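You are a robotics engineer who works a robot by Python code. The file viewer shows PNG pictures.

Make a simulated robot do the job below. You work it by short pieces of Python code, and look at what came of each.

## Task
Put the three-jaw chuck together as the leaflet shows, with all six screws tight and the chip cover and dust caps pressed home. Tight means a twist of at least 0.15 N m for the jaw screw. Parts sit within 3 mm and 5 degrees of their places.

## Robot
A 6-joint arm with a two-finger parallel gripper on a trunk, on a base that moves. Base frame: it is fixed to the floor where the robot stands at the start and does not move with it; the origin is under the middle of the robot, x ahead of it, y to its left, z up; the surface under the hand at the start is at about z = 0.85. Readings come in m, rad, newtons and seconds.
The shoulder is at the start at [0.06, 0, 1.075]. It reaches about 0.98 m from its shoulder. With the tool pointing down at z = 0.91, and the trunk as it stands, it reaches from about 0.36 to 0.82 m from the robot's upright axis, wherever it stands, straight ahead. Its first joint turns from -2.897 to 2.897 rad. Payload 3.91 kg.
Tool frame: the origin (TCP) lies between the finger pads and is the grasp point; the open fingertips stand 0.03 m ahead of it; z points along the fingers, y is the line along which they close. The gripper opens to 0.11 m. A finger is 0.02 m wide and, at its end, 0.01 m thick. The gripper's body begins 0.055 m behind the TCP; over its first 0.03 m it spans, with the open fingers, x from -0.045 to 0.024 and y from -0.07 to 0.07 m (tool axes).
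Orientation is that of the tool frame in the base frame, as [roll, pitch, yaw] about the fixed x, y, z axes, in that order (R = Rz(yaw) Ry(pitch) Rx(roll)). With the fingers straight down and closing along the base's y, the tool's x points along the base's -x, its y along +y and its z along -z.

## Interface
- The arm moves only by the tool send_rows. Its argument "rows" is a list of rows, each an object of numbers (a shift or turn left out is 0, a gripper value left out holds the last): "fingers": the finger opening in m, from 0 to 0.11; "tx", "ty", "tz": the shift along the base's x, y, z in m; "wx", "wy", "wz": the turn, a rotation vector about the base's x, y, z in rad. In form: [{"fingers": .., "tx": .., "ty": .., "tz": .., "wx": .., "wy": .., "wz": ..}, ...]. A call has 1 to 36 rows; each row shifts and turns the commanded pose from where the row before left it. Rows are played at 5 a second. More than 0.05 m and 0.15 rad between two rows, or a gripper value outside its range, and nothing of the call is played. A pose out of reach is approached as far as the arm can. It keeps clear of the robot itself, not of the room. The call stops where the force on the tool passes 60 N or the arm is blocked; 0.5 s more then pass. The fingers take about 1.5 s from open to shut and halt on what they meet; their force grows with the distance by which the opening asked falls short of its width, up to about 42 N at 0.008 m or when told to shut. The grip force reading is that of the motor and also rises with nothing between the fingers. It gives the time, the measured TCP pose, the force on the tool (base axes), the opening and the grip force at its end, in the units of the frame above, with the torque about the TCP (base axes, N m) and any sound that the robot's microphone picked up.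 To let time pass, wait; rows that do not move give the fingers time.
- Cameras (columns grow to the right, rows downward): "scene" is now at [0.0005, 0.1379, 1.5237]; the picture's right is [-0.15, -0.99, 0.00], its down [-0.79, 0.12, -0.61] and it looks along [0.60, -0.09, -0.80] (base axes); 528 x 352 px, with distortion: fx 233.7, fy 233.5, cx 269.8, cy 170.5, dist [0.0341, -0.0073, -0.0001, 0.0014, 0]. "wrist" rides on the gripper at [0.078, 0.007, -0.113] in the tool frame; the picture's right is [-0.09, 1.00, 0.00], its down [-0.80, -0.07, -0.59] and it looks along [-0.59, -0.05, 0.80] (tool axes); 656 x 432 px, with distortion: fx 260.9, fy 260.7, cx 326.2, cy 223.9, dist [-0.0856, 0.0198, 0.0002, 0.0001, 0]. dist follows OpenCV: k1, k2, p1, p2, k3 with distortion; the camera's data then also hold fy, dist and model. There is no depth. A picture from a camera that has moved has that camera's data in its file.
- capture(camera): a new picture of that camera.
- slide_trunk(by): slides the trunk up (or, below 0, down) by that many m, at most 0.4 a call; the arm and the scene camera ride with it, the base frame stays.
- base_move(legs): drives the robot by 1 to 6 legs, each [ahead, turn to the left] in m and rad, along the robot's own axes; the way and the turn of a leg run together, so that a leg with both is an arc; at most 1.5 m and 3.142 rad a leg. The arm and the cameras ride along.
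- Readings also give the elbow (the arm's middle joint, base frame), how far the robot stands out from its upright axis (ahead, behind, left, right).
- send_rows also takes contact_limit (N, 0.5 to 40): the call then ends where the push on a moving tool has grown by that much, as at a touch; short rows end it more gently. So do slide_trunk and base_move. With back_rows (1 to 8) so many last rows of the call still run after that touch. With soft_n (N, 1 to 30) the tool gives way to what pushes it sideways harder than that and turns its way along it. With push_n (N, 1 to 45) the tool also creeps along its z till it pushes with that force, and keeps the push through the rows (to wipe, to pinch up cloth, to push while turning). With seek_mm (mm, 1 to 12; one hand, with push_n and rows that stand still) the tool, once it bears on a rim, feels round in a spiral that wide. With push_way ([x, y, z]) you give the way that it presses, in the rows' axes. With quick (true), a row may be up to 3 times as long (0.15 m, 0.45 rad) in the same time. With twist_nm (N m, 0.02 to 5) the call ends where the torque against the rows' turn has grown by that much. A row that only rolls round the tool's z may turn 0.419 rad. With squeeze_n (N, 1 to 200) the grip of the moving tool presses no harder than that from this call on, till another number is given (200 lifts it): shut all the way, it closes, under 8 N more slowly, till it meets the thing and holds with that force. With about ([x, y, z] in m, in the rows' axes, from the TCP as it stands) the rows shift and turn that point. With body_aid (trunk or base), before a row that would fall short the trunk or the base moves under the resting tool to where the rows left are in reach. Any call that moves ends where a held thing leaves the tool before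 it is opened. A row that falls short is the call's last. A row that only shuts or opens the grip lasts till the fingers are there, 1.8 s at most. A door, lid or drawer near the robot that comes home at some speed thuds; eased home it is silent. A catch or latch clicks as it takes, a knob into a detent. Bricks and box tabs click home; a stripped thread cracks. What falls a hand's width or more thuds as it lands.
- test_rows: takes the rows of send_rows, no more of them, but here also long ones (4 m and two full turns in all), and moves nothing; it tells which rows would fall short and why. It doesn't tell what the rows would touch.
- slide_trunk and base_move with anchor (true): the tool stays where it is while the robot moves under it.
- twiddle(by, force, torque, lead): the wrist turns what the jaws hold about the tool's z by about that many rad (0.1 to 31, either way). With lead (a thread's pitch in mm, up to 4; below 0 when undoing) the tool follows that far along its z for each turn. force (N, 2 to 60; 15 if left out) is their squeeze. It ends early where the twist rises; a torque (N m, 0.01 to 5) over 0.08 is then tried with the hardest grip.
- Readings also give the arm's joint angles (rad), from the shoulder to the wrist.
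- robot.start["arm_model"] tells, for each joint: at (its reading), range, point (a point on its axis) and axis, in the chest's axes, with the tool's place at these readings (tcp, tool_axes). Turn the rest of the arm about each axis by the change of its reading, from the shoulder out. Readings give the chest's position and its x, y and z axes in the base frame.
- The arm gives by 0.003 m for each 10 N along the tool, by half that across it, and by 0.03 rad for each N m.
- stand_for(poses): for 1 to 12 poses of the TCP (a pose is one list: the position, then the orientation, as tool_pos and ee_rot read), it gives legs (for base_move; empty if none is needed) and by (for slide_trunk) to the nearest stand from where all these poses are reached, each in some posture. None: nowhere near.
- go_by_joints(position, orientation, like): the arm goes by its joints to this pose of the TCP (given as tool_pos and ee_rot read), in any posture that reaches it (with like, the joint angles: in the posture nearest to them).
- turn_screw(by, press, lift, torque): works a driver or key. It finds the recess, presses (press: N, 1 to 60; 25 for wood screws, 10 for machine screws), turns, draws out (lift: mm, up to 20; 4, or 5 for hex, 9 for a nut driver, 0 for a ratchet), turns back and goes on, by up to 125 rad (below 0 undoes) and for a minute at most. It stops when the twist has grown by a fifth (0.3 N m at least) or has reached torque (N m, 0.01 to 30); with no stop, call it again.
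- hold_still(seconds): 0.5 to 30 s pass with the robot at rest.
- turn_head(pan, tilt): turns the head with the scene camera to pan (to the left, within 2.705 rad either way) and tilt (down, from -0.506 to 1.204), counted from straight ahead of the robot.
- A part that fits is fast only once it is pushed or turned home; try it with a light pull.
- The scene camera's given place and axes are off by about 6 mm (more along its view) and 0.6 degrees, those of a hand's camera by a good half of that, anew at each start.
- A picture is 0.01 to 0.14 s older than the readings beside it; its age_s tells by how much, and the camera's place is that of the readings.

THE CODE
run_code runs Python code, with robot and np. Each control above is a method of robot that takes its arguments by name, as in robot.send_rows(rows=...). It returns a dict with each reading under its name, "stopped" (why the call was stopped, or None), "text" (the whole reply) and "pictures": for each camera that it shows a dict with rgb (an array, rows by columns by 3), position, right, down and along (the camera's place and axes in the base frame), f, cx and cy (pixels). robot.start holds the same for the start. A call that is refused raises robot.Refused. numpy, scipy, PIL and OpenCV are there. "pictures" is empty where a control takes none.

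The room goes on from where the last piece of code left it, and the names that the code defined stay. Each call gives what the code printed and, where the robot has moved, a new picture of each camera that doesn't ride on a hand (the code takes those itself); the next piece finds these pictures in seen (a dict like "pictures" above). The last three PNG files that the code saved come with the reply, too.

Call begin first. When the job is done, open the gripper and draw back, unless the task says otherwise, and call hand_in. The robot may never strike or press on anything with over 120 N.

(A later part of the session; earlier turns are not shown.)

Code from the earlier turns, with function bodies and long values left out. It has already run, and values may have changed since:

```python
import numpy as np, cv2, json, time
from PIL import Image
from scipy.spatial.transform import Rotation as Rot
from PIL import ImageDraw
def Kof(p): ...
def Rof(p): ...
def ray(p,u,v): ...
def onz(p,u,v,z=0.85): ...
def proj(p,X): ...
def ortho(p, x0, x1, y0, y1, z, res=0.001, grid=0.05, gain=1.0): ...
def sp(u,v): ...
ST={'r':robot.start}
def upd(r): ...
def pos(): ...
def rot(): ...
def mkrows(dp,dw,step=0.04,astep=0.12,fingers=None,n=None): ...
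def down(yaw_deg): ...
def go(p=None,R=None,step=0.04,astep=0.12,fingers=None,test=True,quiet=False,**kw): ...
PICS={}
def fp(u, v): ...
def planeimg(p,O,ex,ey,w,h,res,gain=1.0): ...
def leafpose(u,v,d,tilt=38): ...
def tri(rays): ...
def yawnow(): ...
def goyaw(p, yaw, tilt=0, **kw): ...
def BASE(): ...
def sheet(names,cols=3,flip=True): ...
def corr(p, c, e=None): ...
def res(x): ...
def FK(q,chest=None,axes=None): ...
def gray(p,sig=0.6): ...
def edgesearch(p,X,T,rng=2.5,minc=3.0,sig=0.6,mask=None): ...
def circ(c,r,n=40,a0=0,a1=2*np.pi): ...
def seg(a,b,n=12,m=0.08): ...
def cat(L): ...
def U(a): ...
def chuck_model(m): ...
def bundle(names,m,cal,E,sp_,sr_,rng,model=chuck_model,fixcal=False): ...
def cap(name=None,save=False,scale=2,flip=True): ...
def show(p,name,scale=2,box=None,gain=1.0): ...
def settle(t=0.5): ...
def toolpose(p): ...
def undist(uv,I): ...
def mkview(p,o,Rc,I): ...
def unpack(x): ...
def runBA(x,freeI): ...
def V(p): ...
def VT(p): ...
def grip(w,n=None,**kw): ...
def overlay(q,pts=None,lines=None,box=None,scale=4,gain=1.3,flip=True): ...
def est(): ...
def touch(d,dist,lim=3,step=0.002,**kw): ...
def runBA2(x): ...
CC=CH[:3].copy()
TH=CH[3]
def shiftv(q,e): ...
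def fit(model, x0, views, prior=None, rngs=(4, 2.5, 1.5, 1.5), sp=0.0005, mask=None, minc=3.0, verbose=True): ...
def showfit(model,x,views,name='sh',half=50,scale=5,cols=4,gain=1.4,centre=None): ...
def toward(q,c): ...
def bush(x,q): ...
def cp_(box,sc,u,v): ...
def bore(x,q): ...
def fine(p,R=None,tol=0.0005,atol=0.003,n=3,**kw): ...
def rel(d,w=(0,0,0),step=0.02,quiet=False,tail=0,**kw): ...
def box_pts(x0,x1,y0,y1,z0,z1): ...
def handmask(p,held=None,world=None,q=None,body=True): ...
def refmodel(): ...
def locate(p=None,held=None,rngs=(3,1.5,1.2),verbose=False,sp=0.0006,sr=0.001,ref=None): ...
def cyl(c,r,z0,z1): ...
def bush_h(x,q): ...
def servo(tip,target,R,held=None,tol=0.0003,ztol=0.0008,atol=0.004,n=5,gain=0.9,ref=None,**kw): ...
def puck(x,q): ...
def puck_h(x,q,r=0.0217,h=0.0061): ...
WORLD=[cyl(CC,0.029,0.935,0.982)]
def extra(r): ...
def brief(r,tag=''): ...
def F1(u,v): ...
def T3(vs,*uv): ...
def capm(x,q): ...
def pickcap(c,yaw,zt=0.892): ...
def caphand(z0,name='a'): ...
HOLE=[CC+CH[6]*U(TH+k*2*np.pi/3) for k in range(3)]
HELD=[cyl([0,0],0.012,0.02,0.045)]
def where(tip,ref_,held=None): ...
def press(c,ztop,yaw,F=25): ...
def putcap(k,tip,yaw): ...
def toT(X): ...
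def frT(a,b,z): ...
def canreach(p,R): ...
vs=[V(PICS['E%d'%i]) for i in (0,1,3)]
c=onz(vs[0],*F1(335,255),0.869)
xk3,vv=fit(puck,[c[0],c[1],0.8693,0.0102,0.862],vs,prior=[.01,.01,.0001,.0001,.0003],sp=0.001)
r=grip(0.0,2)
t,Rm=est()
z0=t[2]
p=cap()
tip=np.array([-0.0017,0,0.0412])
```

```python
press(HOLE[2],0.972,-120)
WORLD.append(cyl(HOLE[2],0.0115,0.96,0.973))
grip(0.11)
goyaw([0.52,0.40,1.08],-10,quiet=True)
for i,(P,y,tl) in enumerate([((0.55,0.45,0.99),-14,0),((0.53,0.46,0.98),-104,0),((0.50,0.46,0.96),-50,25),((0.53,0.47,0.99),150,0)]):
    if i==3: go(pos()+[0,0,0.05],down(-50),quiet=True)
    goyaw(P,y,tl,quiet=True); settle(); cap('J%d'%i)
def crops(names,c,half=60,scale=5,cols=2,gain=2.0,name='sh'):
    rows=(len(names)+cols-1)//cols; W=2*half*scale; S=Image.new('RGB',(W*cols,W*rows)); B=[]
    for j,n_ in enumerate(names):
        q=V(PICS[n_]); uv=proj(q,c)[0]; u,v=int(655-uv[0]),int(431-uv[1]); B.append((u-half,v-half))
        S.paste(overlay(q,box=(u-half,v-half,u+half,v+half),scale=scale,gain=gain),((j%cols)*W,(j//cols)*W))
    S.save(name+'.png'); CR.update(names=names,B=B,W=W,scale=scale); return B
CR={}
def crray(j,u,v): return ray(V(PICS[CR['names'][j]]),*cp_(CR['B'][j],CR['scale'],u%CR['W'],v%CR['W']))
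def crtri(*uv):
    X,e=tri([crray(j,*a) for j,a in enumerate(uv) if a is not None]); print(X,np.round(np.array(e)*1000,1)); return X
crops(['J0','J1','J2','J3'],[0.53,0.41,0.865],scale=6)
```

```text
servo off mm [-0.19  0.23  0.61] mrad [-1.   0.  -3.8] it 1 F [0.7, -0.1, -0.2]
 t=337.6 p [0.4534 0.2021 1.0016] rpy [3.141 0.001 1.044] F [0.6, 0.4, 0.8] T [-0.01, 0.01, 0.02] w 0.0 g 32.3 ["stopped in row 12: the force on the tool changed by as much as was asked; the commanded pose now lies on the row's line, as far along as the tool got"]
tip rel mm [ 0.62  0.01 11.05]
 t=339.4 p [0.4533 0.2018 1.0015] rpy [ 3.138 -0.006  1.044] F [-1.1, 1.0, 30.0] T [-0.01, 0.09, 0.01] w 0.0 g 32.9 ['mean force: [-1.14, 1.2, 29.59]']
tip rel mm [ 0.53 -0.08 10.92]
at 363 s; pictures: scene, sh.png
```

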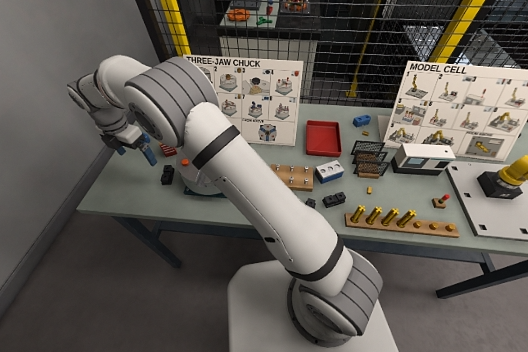

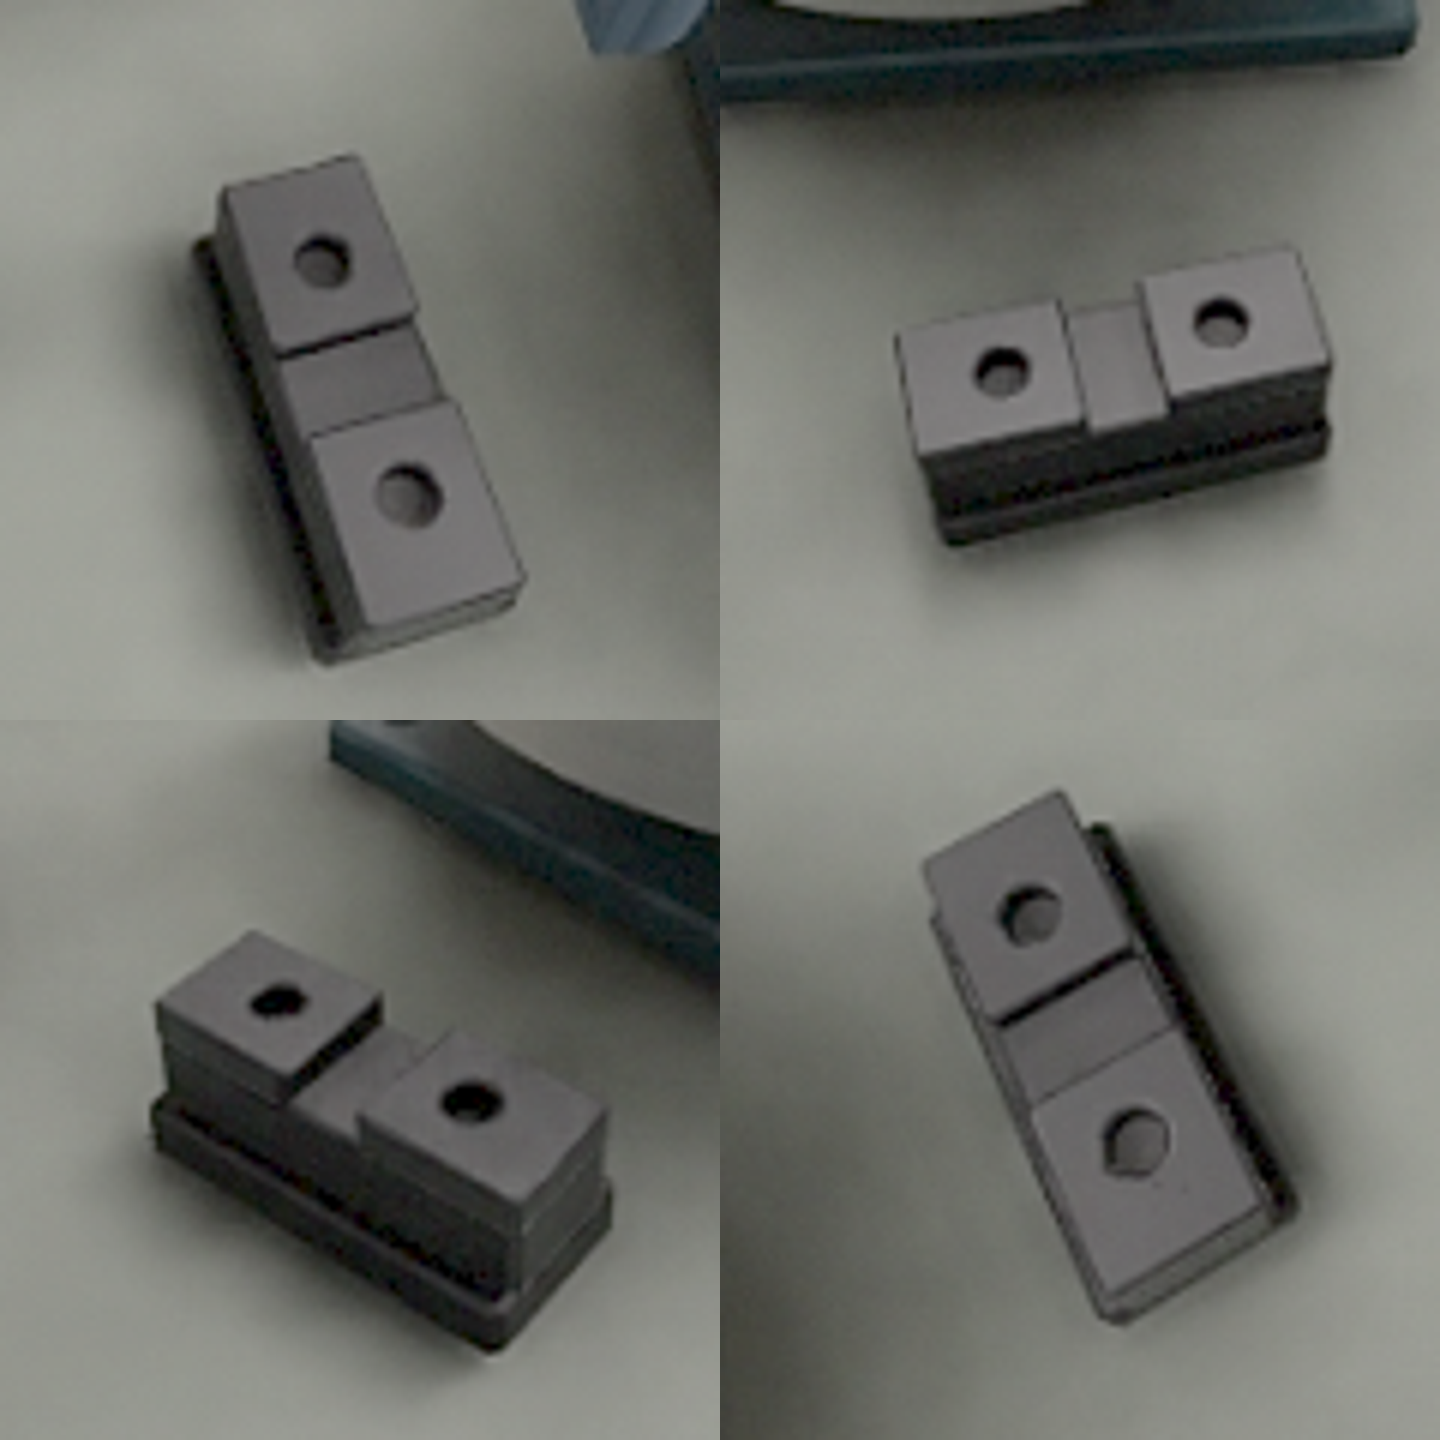

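```python
h1=crtri((323,261),(1003,372),(278,1001),(1136,1140)); h2=crtri((408,494),(1221,323),(471,1102),(1030,915))
def place2(L,c,a):
    X,T=cat(L); R=Rot.from_euler('z',a); return R.apply(X)+c,R.apply(T)
def rect(x0,x1,w,z,n=10): return [seg([x0,w,z],[x1,w,z],n),seg([x0,-w,z],[x1,-w,z],n),seg([x0,-w,z],[x0,w,z],n),seg([x1,-w,z],[x1,w,z],n)]
def bj_free(x,q):
    cx,cy,z,a,l1,l2,w,s,ha,hb,rh=x
    return place2(rect(s,l1,w,0)+rect(-l2,-s,w,0)+[circ([ha,0,0],rh,14),circ([-hb,0,0],rh,14)],[cx,cy,z],a)
c=(h1+h2)/2; a=np.arctan2(*(h1-h2)[1::-1]); hh=np.linalg.norm(h1-h2)/2
vs=[V(PICS['J%d'%i]) for i in range(4)]
xj,vv=fit(bj_free,[c[0],c[1],c[2],a,0.034,0.034,0.012,0.0065,hh,hh,0.004],vs,prior=[.01,.01,.01,.1]+[.005]*7,minc=2); showfit(bj_free,xj,vv,'sh',half=55,scale=6,cols=2,gain=2)
print(np.degrees(xj[3]))
print('flange'); crtri(None,(950,545),(150,1148),None); crtri((325,665),(1325,458),(492,1355),None); crtri((318,645),(1329,428),(497,1318),(1100,826))
print('slot floor'); crtri((290,375),(1092,432),(290,1097),None)
```

```text
[0.5438 0.4128 0.877 ] [0.4 0.4 0.1 0.1]
[0.508  0.4158 0.8767] [0.4 0.5 0.1 0.1]
fit [ 0.5259  0.4141  0.8766 -0.0895  0.0338  0.034   0.0115  0.0072  0.0181  0.0181  0.0045] n [103, 107, 104, 107] cost/pt 0.15
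-5.129417639483028
flange
[0.5596 0.4275 0.8505] [0.5 0.5]
[0.4944 0.432  0.8492] [0.7 0.7 0.4]
[0.4947 0.4321 0.8581] [1.8 1.2 0.9 0.5]
slot floor
[0.5325 0.4241 0.8711] [1.5 1.  1.1]
at 363 s; pictures: sh.png
```

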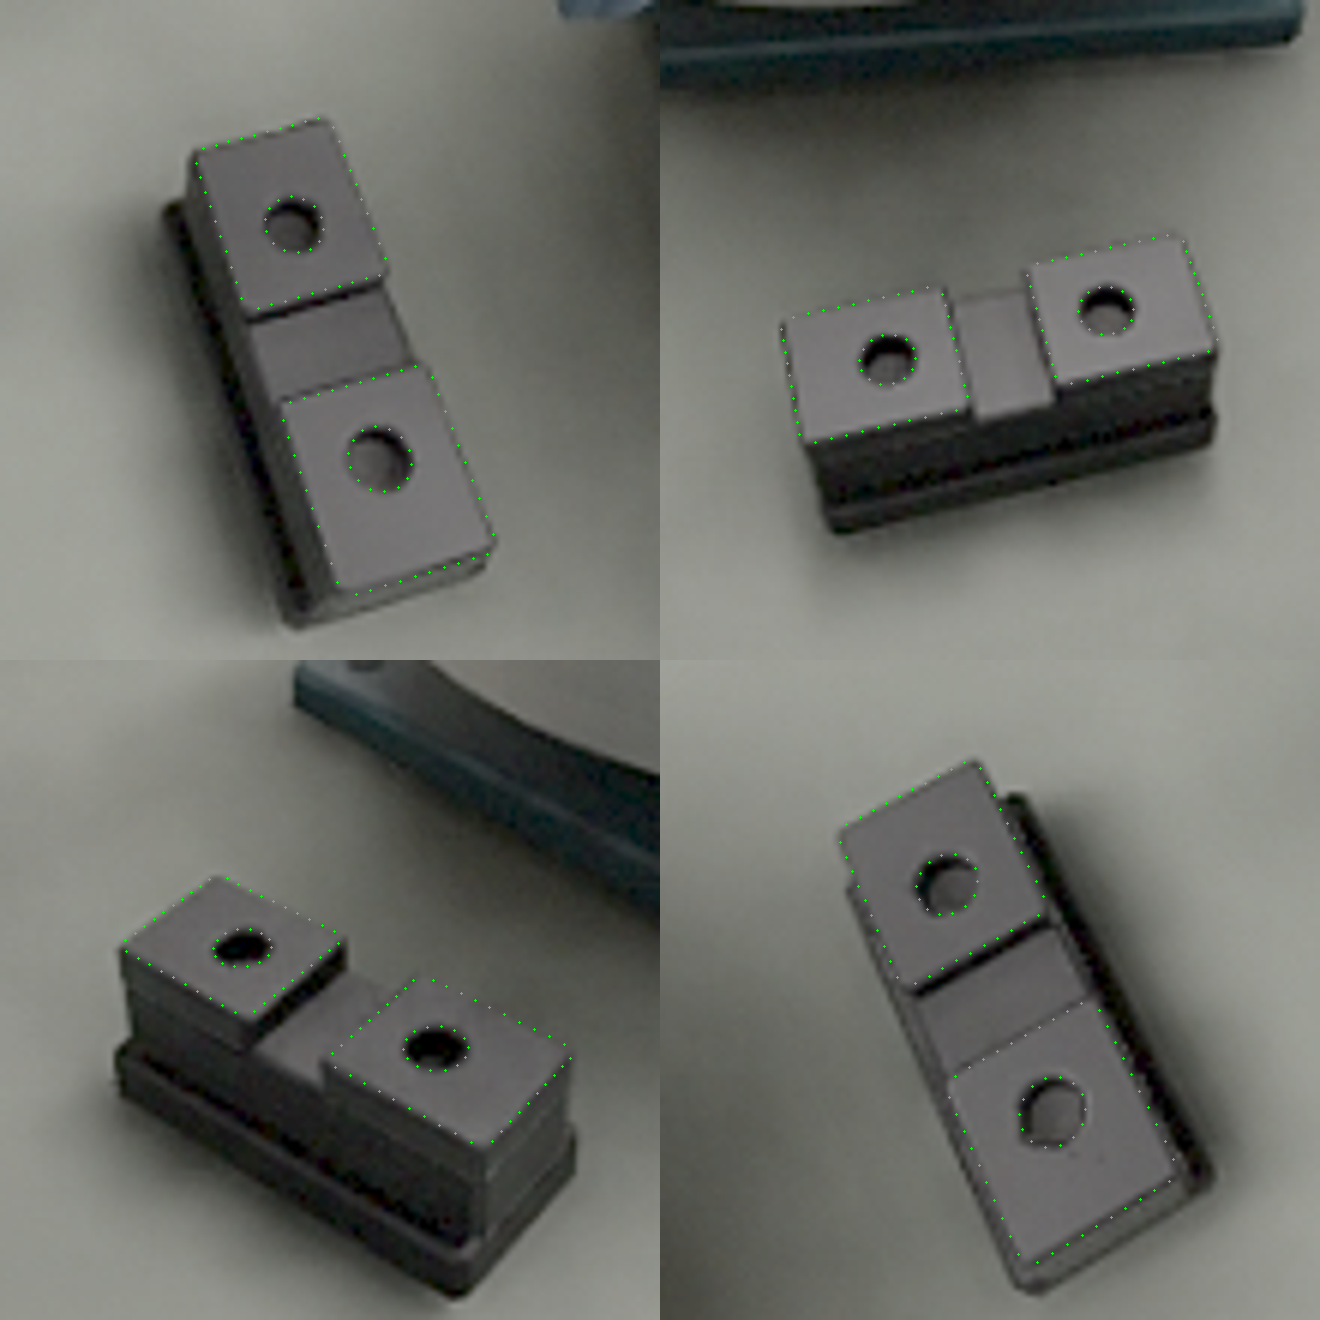

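```python
BJL=rect(0.0072,0.0339,0.0115,0)+rect(-0.0339,-0.0072,0.0115,0)+[circ([0.0181,0,0],0.0045,14),circ([-0.0181,0,0],0.0045,14)]
def bj(x,q): return place2(BJL,x[:3],x[3])
ya=np.degrees(xj[3])-90
goyaw([xj[0],xj[1]+0.03,1.03],ya,quiet=True,fingers=0.088)
go([xj[0],xj[1],0.99],down(ya),quiet=True); go([xj[0],xj[1],0.92],down(ya),quiet=True)
go([xj[0],xj[1],0.892],down(ya),quiet=True,contact_limit=6)
r=grip(0.0,2); brief(r); z0=pos()[2]
rel([0,0,0.015],step=0.01,quiet=True); go([0.50,0.52,z0+0.015],quiet=True,step=0.02)
r=touch([0,0,-1],0.022,4,0.001); brief(r)
grip(0.088); rel([0,0,0.08],quiet=True); settle(); cap('J4')
goyaw([0.52,0.52,0.97],-5,quiet=True); settle(); cap('J5')
vs=[V(PICS[n_]) for n_ in('J4','J5')]
xj1,vv=fit(bj,[0.50,0.52,0.8766,xj[3]],vs,prior=[.01,.01,.0003,.1],minc=2,rngs=(5,3,1.5,1.5)); showfit(bj,xj1,vv,'sh',half=60,scale=5,gain=2)
```

```text
t=374.6 p [0.5264 0.4149 0.8913] rpy [-3.14  -0.001  1.477] F [-0.6, 0.8, -0.2] T [-0.01, 0.08, 0.0] w 0.0679 g 42.0 ['mean force: [-0.29, -0.12, -0.03]']
 t=381.6 p [0.4988 0.5204 0.8915] rpy [-3.14  -0.001  1.477] F [0.3, 0.0, -2.6] T [0.01, 0.09, -0.01] w 0.0679 g 42.4 ["stopped in row 19: the force on the tool changed by as much as was asked; the commanded pose now lies on the row's line, as far along as the tool got"]
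fit [ 0.4986  0.5211  0.8767 -0.092 ] n [105, 106] cost/pt 0.14
at 388 s; pictures: scene, sh.png
```

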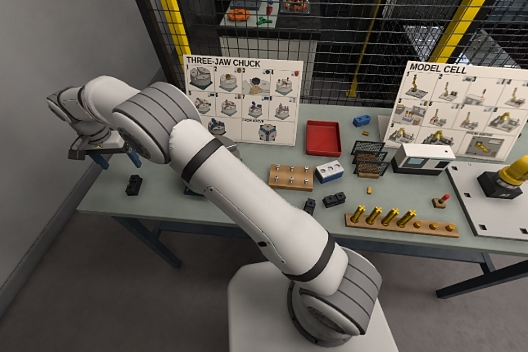

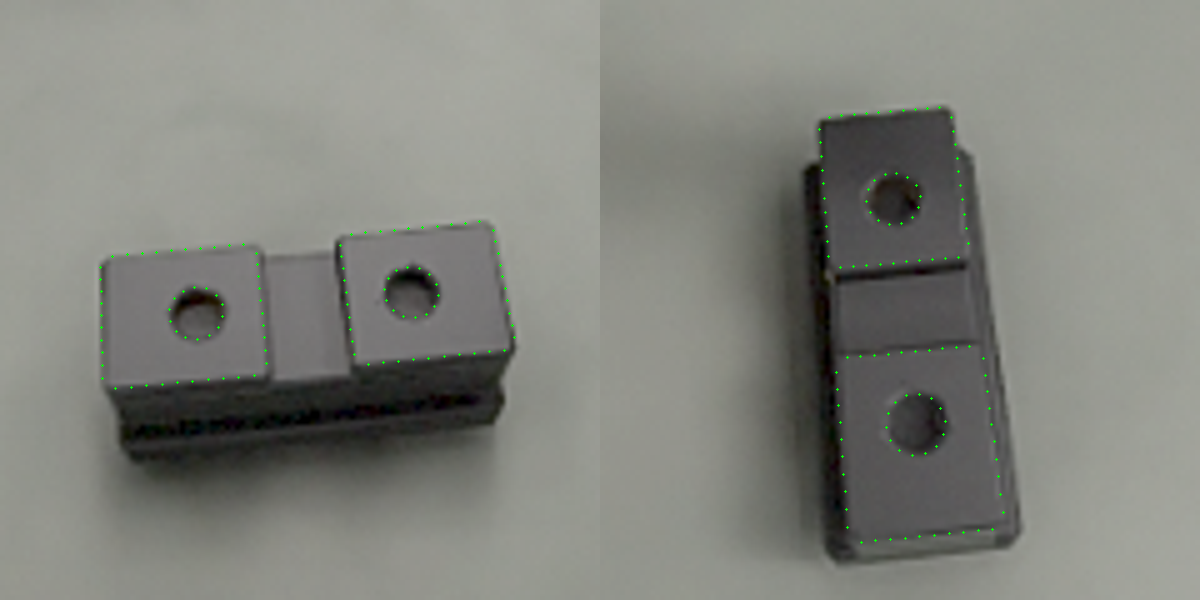

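```python
SL=[TH+np.pi,TH+np.pi/3,TH-np.pi/3]
grip(0.11)
goyaw([0.5,0.35,1.1],30,quiet=True); goyaw([0.53,0.12,1.1],80,quiet=True)
P=CC+0.135*U(SL[2]); yy=np.degrees(SL[2])+180
goyaw([P[0],P[1],1.05],yy,quiet=True); goyaw([P[0],P[1],1.0],yy,35,quiet=True); settle(); p=cap('SLOT')
q=locate(p,verbose=True)
O=CC+0.098*U(SL[2]); ex=U(SL[2]+np.pi/2)
I=planeimg(q,O-0.03*ex+[0,0,-0.04],ex,np.array([0,0,1.]),0.06,0.05,0.00005,1.6); d=ImageDraw.Draw(I,'RGBA')
for k in range(0,13): d.line([(k*100,0),(k*100,1000)],fill=(0,255,255,60)); d.text((k*100+2,2),str(k*5-30),fill=(255,255,0,255))
for k in range(0,11): d.line([(0,k*100),(1200,k*100)],fill=(0,255,255,60)); d.text((2,k*100+2),str(10-k*5),fill=(255,255,0,255))
I.save('a.png'); show(p,'b',2,gain=1.4)
```

```text
locate e [-0.4087 -0.894  -0.2755  0.8549  0.1945  0.212 ] n 78 cost/pt 0.11
at 396 s; pictures: scene, a.png, b.png
```

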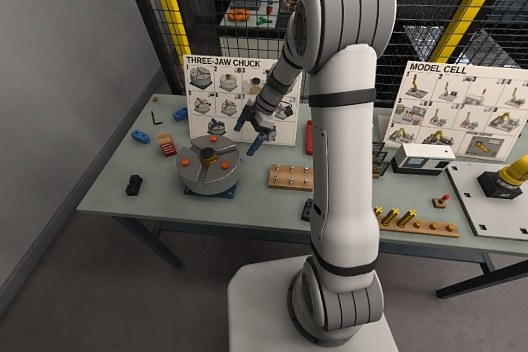

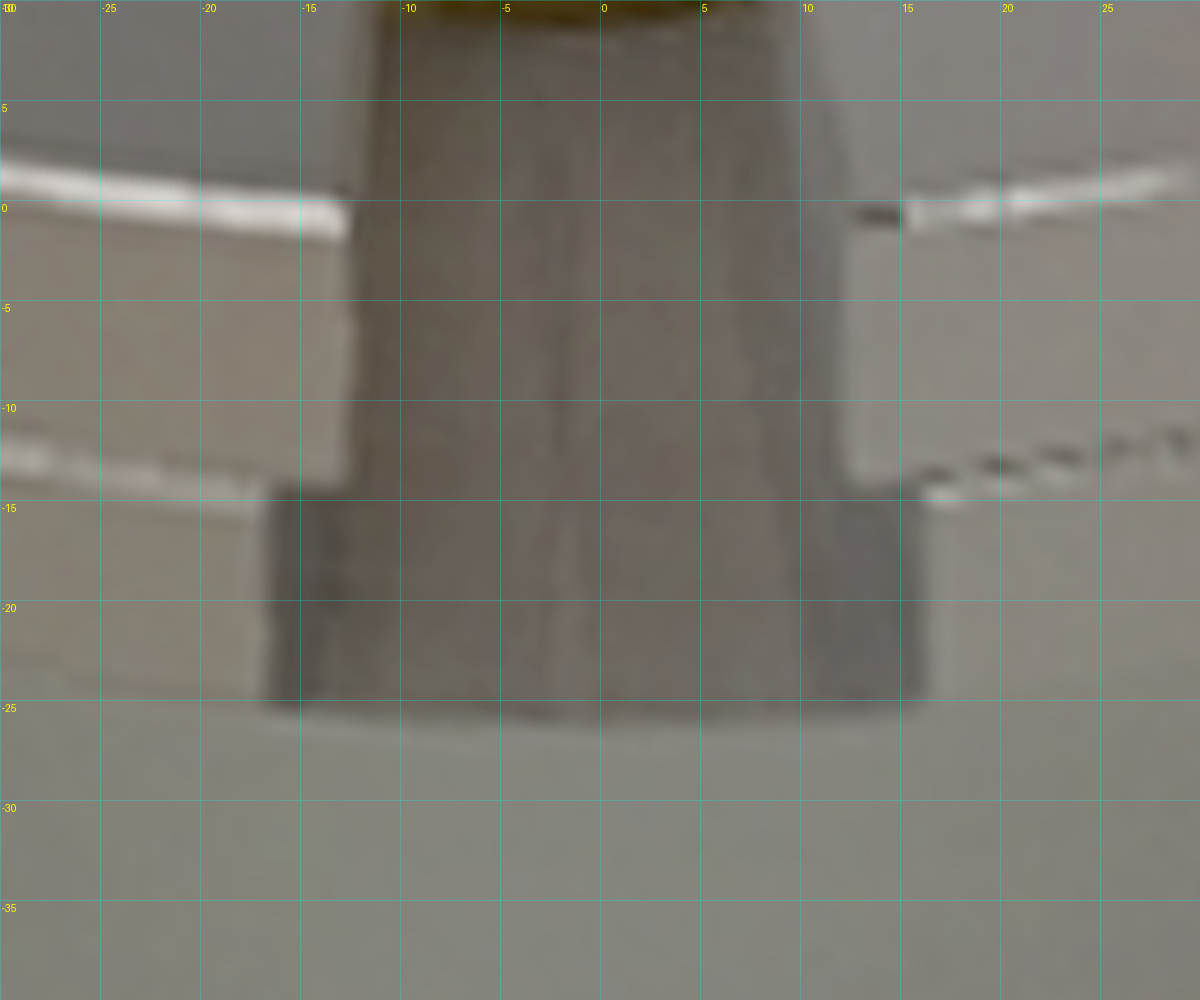

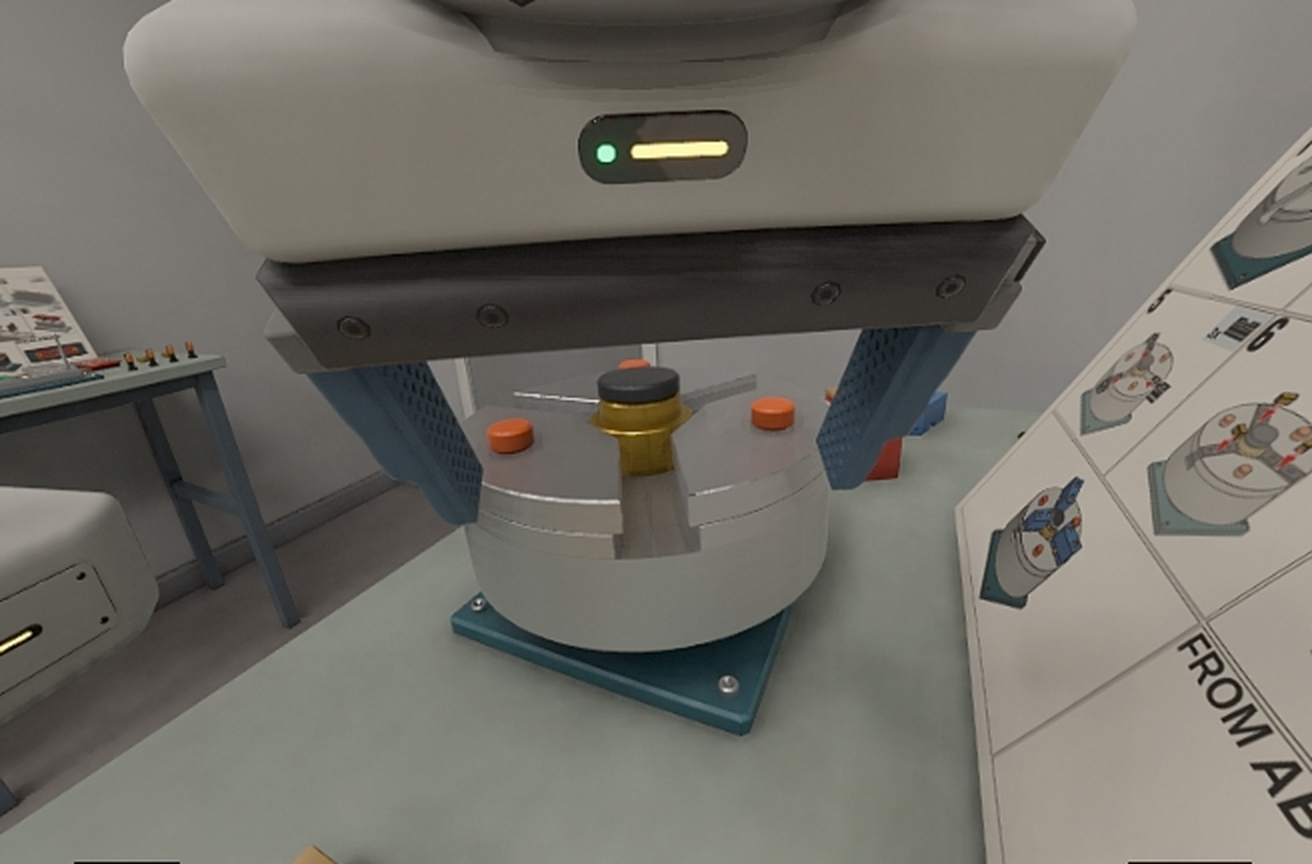

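```python
rel([0.0,-0.01,0.07],quiet=True); go([0.53,0.13,1.1],down(yy),quiet=True); goyaw([0.5,0.35,1.1],30,quiet=True)
def inhand(L,x,base):
    # part frame z up; base: nominal rotation in the tool frame
    X,T=cat(L); R=Rot.from_rotvec(x[3:6])*base; return R.apply(X)+x[:3],R.apply(T)
BASEH=Rot.from_matrix(np.diag([-1.,1,-1]))
def fithand(L,x0,prior,held_p=None,base=BASEH,name='a',half=70,rngs=(4,2.5,1.5,1.5),minc=2,gain=2,mask=None):
    p=cap() if held_p is None else held_p; qt=VT(p); f=lambda x,q: inhand(L,x,base)
    xh,_=fit(f,x0,[qt],prior=prior,sp=1e-6,mask=handmask(p) if mask is None else mask,minc=minc,rngs=rngs)
    if name: showfit(f,xh,[qt],name,half=half,scale=5,gain=gain)
    return xh
def pickbj(xj,yaw,off=0.022):
    c=xj[:2]+off*U(np.radians(yaw))[:2]
    goyaw([c[0],c[1],0.97],yaw,quiet=True,fingers=0.044); go([c[0],c[1],0.915],down(yaw),quiet=True)
    fine([c[0],c[1],0.893],down(yaw),n=2,tol=0.001,atol=0.005)
    r=grip(0.0,2); brief(r); z0=est()[0][2]
    rel([0,0,0.02],step=0.005,quiet=True); r=settle(); brief(r)
    return z0
z0=pickbj(xj1,np.degrees(xj1[3]))
xh=fithand(BJL,[0.022,0,z0-0.8766,0,0,0],[.003,.001,.001,.01,.03,.01])
```

```text
fine err mm [0.0924 0.3085 0.2486] mrad [-1.4787  3.8279 -1.5794] it 2
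 t=407.5 p [0.5212 0.5189 0.895 ] rpy [-3.14   0.003  3.047] F [-2.1, -0.2, 0.7] T [-0.02, -0.06, 0.0] w 0.0237 g 41.6 ['mean force: [0.04, -0.1, 0.69]']
 t=409.3 p [0.5219 0.5197 0.9134] rpy [-3.138  0.004  3.047] F [0.5, 0.4, -4.2] T [-0.02, -0.12, 0.01] w 0.0237 g 41.9 ['mean force: [-0.14, 0.06, -3.79]']
fit [ 0.0222 -0.0005  0.0162 -0.0004  0.014   0.002 ] n [75] cost/pt 0.24
at 409 s; pictures: scene, a.png
```

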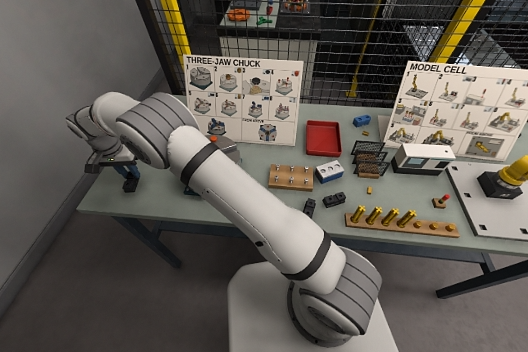

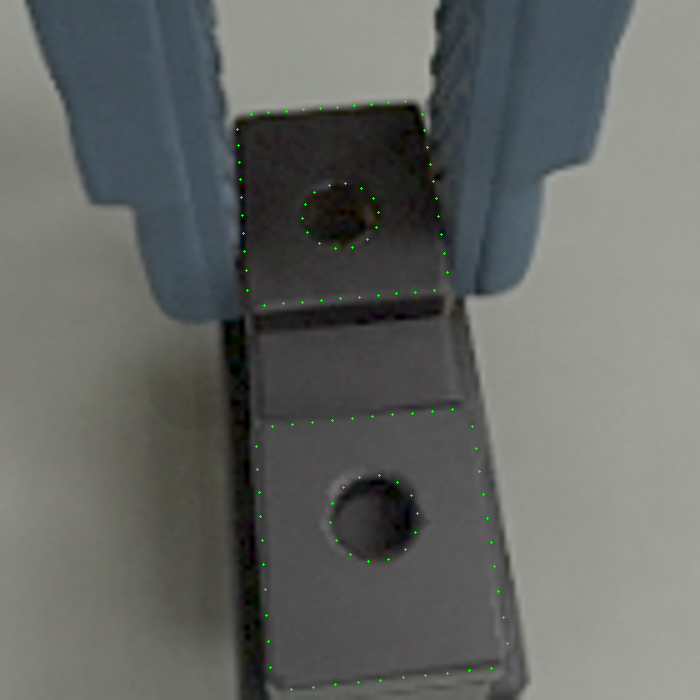

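```python
def slotpt(k,r,z,lat=0): return np.array([CC[0],CC[1],z])+r*U(SL[k])+lat*U(SL[k]+np.pi/2)
def slotrel(k,X): d=X-CC; return np.round(np.array([d@U(SL[k]),d@U(SL[k]+np.pi/2),d[2]])*1000,2)
def bjprep(k,xh):
    global HELD,ctr,inner,Rins
    yaw=np.degrees(SL[k]+xh[5])
    HELD=[box_pts(xh[0]-0.035,xh[0]+0.035,-0.017,0.017,xh[2],xh[2]+0.028)]
    ctr=np.array([xh[0],xh[1],xh[2]+0.0266]); inner=ctr+[0.034,0.034*xh[5],0]; Rins=down(yaw)
    go([pos()[0],pos()[1],1.06],quiet=True)
    goyaw(slotpt(k,0.075+xh[0],1.06),yaw,quiet=True); go(slotpt(k,0.075+xh[0],1.012),Rins,quiet=True)
    q=servo(ctr,slotpt(k,0.075,0.963),Rins,HELD,tol=0.001,n=3,atol=0.003)
    r0=settle(1.0); r=touch([0,0,-1],0.008,3.5,0.0004); r=settle(1.0); brief(r0); brief(r)
    q=locate(held=HELD,verbose=True); print('ctr',slotrel(k,q['t']+q['Rt']@ctr),'inner',slotrel(k,q['t']+q['Rt']@inner))
    overlay(q,pts=refmodel()[0],box=(150,150,510,432),scale=3).save('b.png')
    return q
q=bjprep(1,xh)
xh2=fithand(BJL,xh,[.003,.001,.001,.01,.03,.01])
```

```text
servo off mm [-0.3  -0.54  0.64] mrad [-0.4  2.1 -0.7] it 1 F [-0.4, -0.1, -4.1]
 t=415.9 p [0.5708 0.3227 1.0081] rpy [ 3.141 -0.002 -2.35 ] F [0.6, -0.1, -3.2] T [0.07, -0.03, 0.01] w 0.0237 g 42.7 ['mean force: [-0.18, 0.07, -4.03]']
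 t=419.8 p [0.5704 0.3222 1.0035] rpy [ 3.141 -0.002 -2.35 ] F [0.6, -0.2, -3.5] T [0.05, -0.08, -0.02] w 0.0237 g 41.8 ['mean force: [0.5, -0.41, -2.96]']
locate e [ 1.0232 -0.3888 -0.0616 -0.1877 -0.359   0.3106] n 59 cost/pt 0.11
ctr [74.05 -0.14  0.92] inner [40.05 -0.11  0.98]
fit [ 0.0219 -0.0002  0.0161 -0.0016  0.0264  0.0029] n [77] cost/pt 0.24
at 420 s; pictures: scene, b.png, a.png
```

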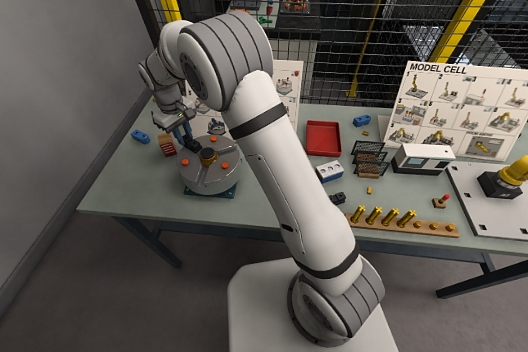

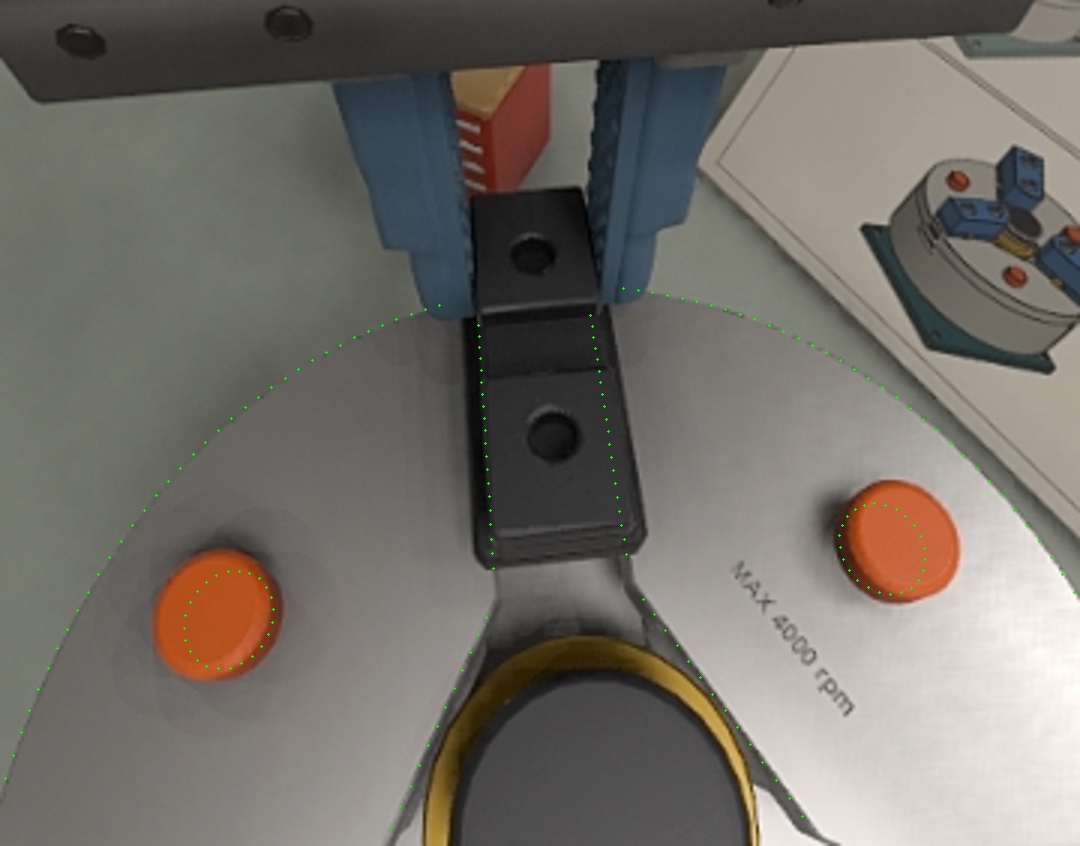

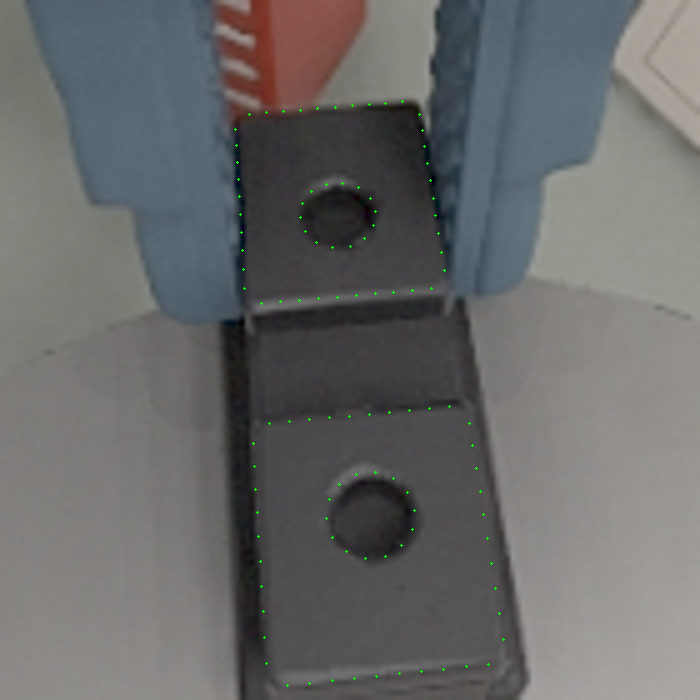

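```python
def wrench(n=8):
    F=[];T=[]
    for i in range(n):
        r=robot.hold_still(seconds=0.5); F.append(r.get('mean force',r['contact_force'])); T.append(r['wrist_torque'])
    upd(r); return np.mean(F,0),np.mean(T,0)
rel([0,0,0.003],quiet=True); F0,T0=wrench(); print(F0,T0)
for i in range(6):
    rel([0,0,-0.0012],quiet=True,tail=1); F,T=wrench(); dF=F-F0; dT=T-T0
    q=locate(held=HELD); Rt=q['Rt']; f=Rt.T@dF; t=Rt.T@dT
    print('F',np.round(f,2),'T',np.round(t,3),'x of contact mm %.1f'%((f[0]*0.043-t[1])/f[2]*1000),'ctr',slotrel(1,q['t']+Rt@ctr),'inner',slotrel(1,q['t']+Rt@inner))
    if dF[2]>6: break
```

```text
[-0.0125 -0.0387 -3.9425] [ 0.0638 -0.0575  0.005 ]
F [ 0.11 -0.01 -0.07] T [ 0.014 -0.009  0.008] x of contact mm -188.0 ctr [74.17  0.14  2.32] inner [40.17  0.17  2.39]
F [-0.02 -0.09  0.05] T [0.008 0.006 0.005] x of contact mm -134.3 ctr [73.87  0.03  1.03] inner [39.87  0.05  1.09]
F [-0.01  0.07 -1.22] T [-0.026  0.001  0.002] x of contact mm 0.9 ctr [74.32 -0.08  0.79] inner [40.32 -0.05  0.85]
F [-0.55 -1.36 -4.65] T [ 0.001 -0.04   0.012] x of contact mm -3.4 ctr [74.03  0.36  0.85] inner [40.03  0.39  0.86]
F [-1.23  1.04 -6.74] T [-0.064 -0.083  0.005] x of contact mm -4.4 ctr [73.65  0.26  0.8 ] inner [39.65  0.27  0.79]
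at 447 s; pictures: scene
```

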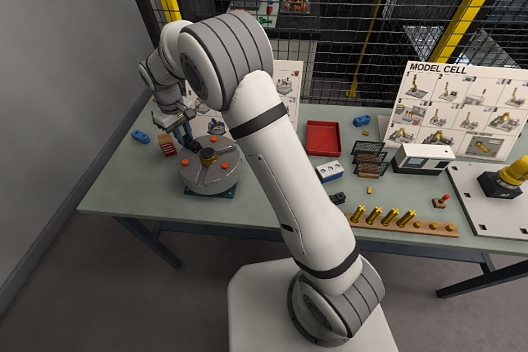

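```python
rel([0,0,0.009],quiet=True)
Rt2=Rins*Rot.from_rotvec([0,-0.025,0])
q=servo(ctr,slotpt(1,0.075,0.964),Rt2,HELD,tol=0.001,n=3,atol=0.003)
F0,T0=wrench(6)
for i in range(8):
    rel([0,0,-0.001],quiet=True,tail=1); F,T=wrench(4); dF=F-F0; dT=T-T0
    q=locate(held=HELD); Rt=q['Rt']; f=Rt.T@dF; t=Rt.T@dT
    print('F',np.round(f,2),'T',np.round(t,3),'x of contact mm %.1f'%((f[0]*0.043-t[1])/f[2]*1000),'rim',slotrel(1,q['t']+Rt@(ctr-[0.025,0,0])),'inner',slotrel(1,q['t']+Rt@inner))
    if dF[2]>2.5: break
```

```text
servo off mm [ 0.34 -0.73 -0.09] mrad [-4.  -1.3 -0.2] it 3 F [0.3, 0.0, -4.8]
F [-0.06  0.12 -0.05] T [ 0.02  -0.009  0.012] x of contact mm -123.9 rim [99.86 -0.1   3.67] inner [40.87 -0.17  2.32]
F [ 0.03  0.29 -0.06] T [ 0.015 -0.001 -0.008] x of contact mm -26.6 rim [99.45 -0.15  2.06] inner [40.46 -0.24  0.76]
F [-0.3   0.38 -1.57] T [-0.019  0.075  0.03 ] x of contact mm 56.0 rim [98.76 -0.7   2.05] inner [39.77 -0.75  0.81]
F [ 0.67 -0.6  -4.09] T [-0.013  0.226 -0.045] x of contact mm 48.1 rim [99.58 -0.44  1.49] inner [40.58 -0.56  0.74]
at 464 s; pictures: scene
```

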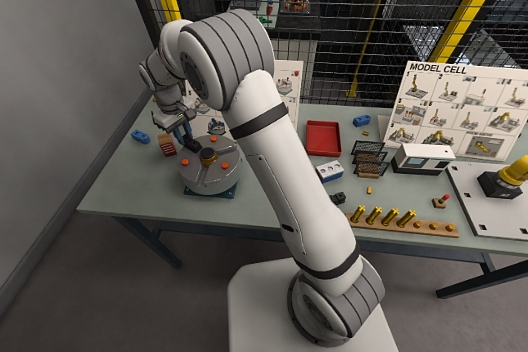

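```python
ctr=ctr+[0,0,0.0008]; inner=inner+[0,0,0.0008]; ctr[1]=inner[1]=-0.0003
rel([0,0,0.008],quiet=True)
def tcpfor(tip,target,R): return np.array(target)-R.apply(tip)
def bjmouth(k):
    go(tcpfor(inner,slotpt(k,0.11,0.968),Rins),Rins,quiet=True,step=0.02)
    go(tcpfor(inner,slotpt(k,0.108,0.936),Rins),Rins,quiet=True,step=0.01)
    q=servo(inner,slotpt(k,0.102,0.9348),Rins,HELD,tol=0.0004,ztol=0.0003,n=10,atol=0.004,gain=0.7)
    return q
def bjstate(k,name='b'):
    q=locate(held=HELD); print('inner',slotrel(k,q['t']+q['Rt']@inner),'ctr',slotrel(k,q['t']+q['Rt']@ctr),'F',np.round(Rot.from_euler('z',-SL[k]).apply(ST['r']['contact_force']),1))
    if name: overlay(q,pts=refmodel()[0],box=(150,150,510,432),scale=3,gain=1.6).save(name+'.png')
    return q
q=bjmouth(1); bjstate(1,'a')
r=touch(-U(SL[1]),0.012,5,0.0006); brief(r); bjstate(1)
```

```text
servo off mm [ 0.46 -0.02 -0.03] mrad [ 1.6 -1.9 -2. ] it 10 F [-0.4, -0.5, -4.7]
inner [102.31  -0.34 -25.18] ctr [136.31  -0.34 -25.1 ] F [-0.6 -0.1 -4.7]
 t=477.8 p [0.6063 0.3562 0.9785] rpy [ 3.141  0.001 -2.351] F [0.5, -0.1, -1.8] T [0.01, 0.03, -0.02] w 0.0237 g 42.2 []
inner [ 89.65  -0.12 -24.57] ctr [123.65  -0.09 -24.54] F [ 0.3 -0.4 -1.8]
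at 478 s; pictures: scene, a.png, b.png
```

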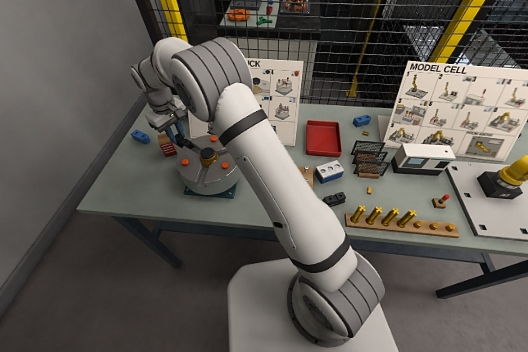

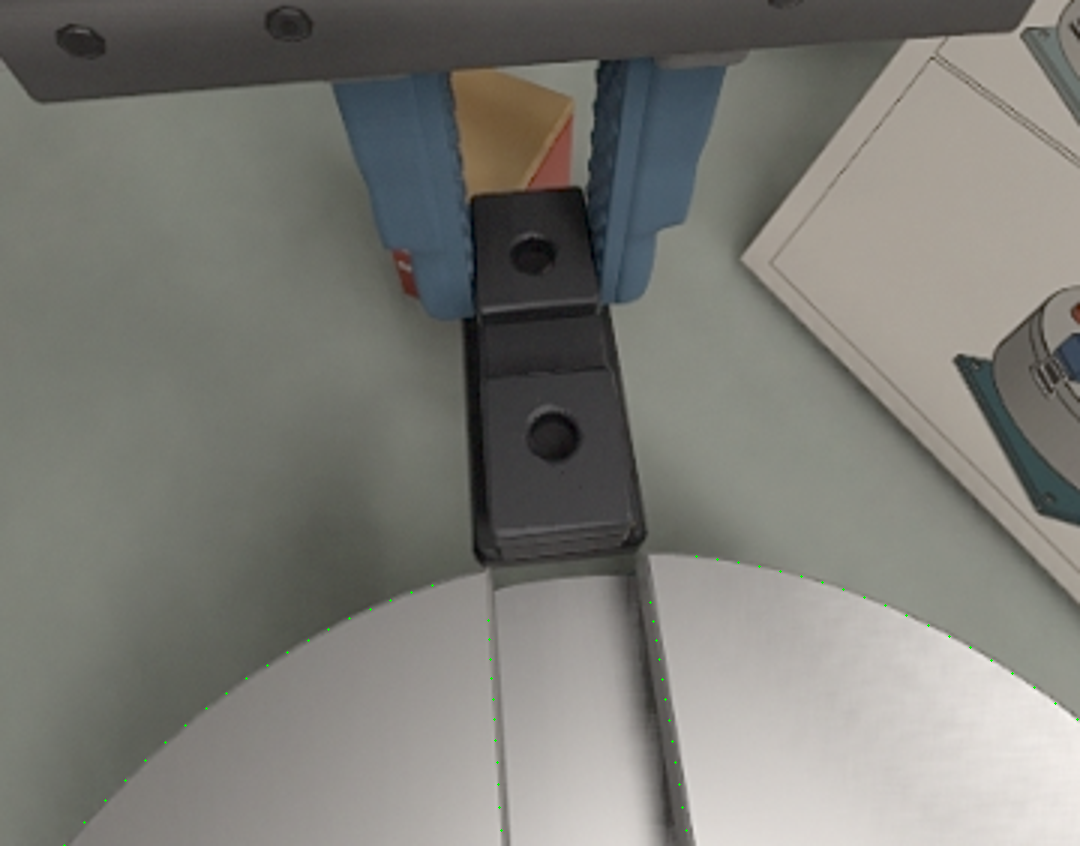

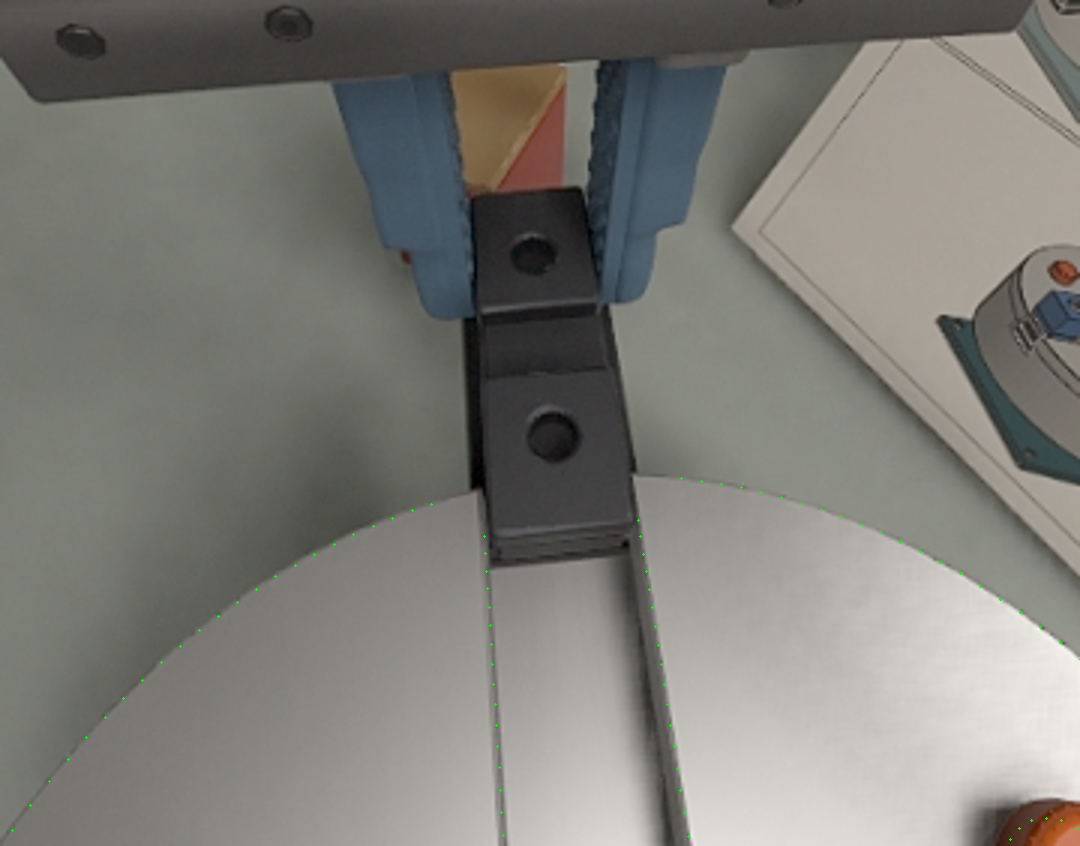

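```python
r=touch(-U(SL[1]),0.018,8,0.001); brief(r); q=bjstate(1,None)
d=slotrel(1,q['t'])[0]/1000-0.1115; print(d)
if not r['stopped']:
    r=touch(-U(SL[1]),d,8,0.001); brief(r); q=bjstate(1,'a')
```

```text
t=481.7 p [0.5935 0.3442 0.9787] rpy [ 3.139  0.003 -2.351] F [-1.4, 2.2, -3.2] T [0.18, 0.0, -0.07] w 0.0237 g 42.2 []
inner [ 72.25  -0.66 -25.15] ctr [106.25  -0.66 -25.08] F [ 0.6  2.5 -3.2]
0.016810000000000005
 t=485.5 p [0.5812 0.3328 0.9799] rpy [ 3.14   0.005 -2.352] F [0.2, 0.3, -2.2] T [0.07, -0.05, 0.01] w 0.0237 g 42.1 []
inner [ 54.52   0.17 -24.12] ctr [ 88.52   0.17 -23.99] F [ 0.4  0.1 -2.2]
at 485 s; pictures: scene, a.png
```

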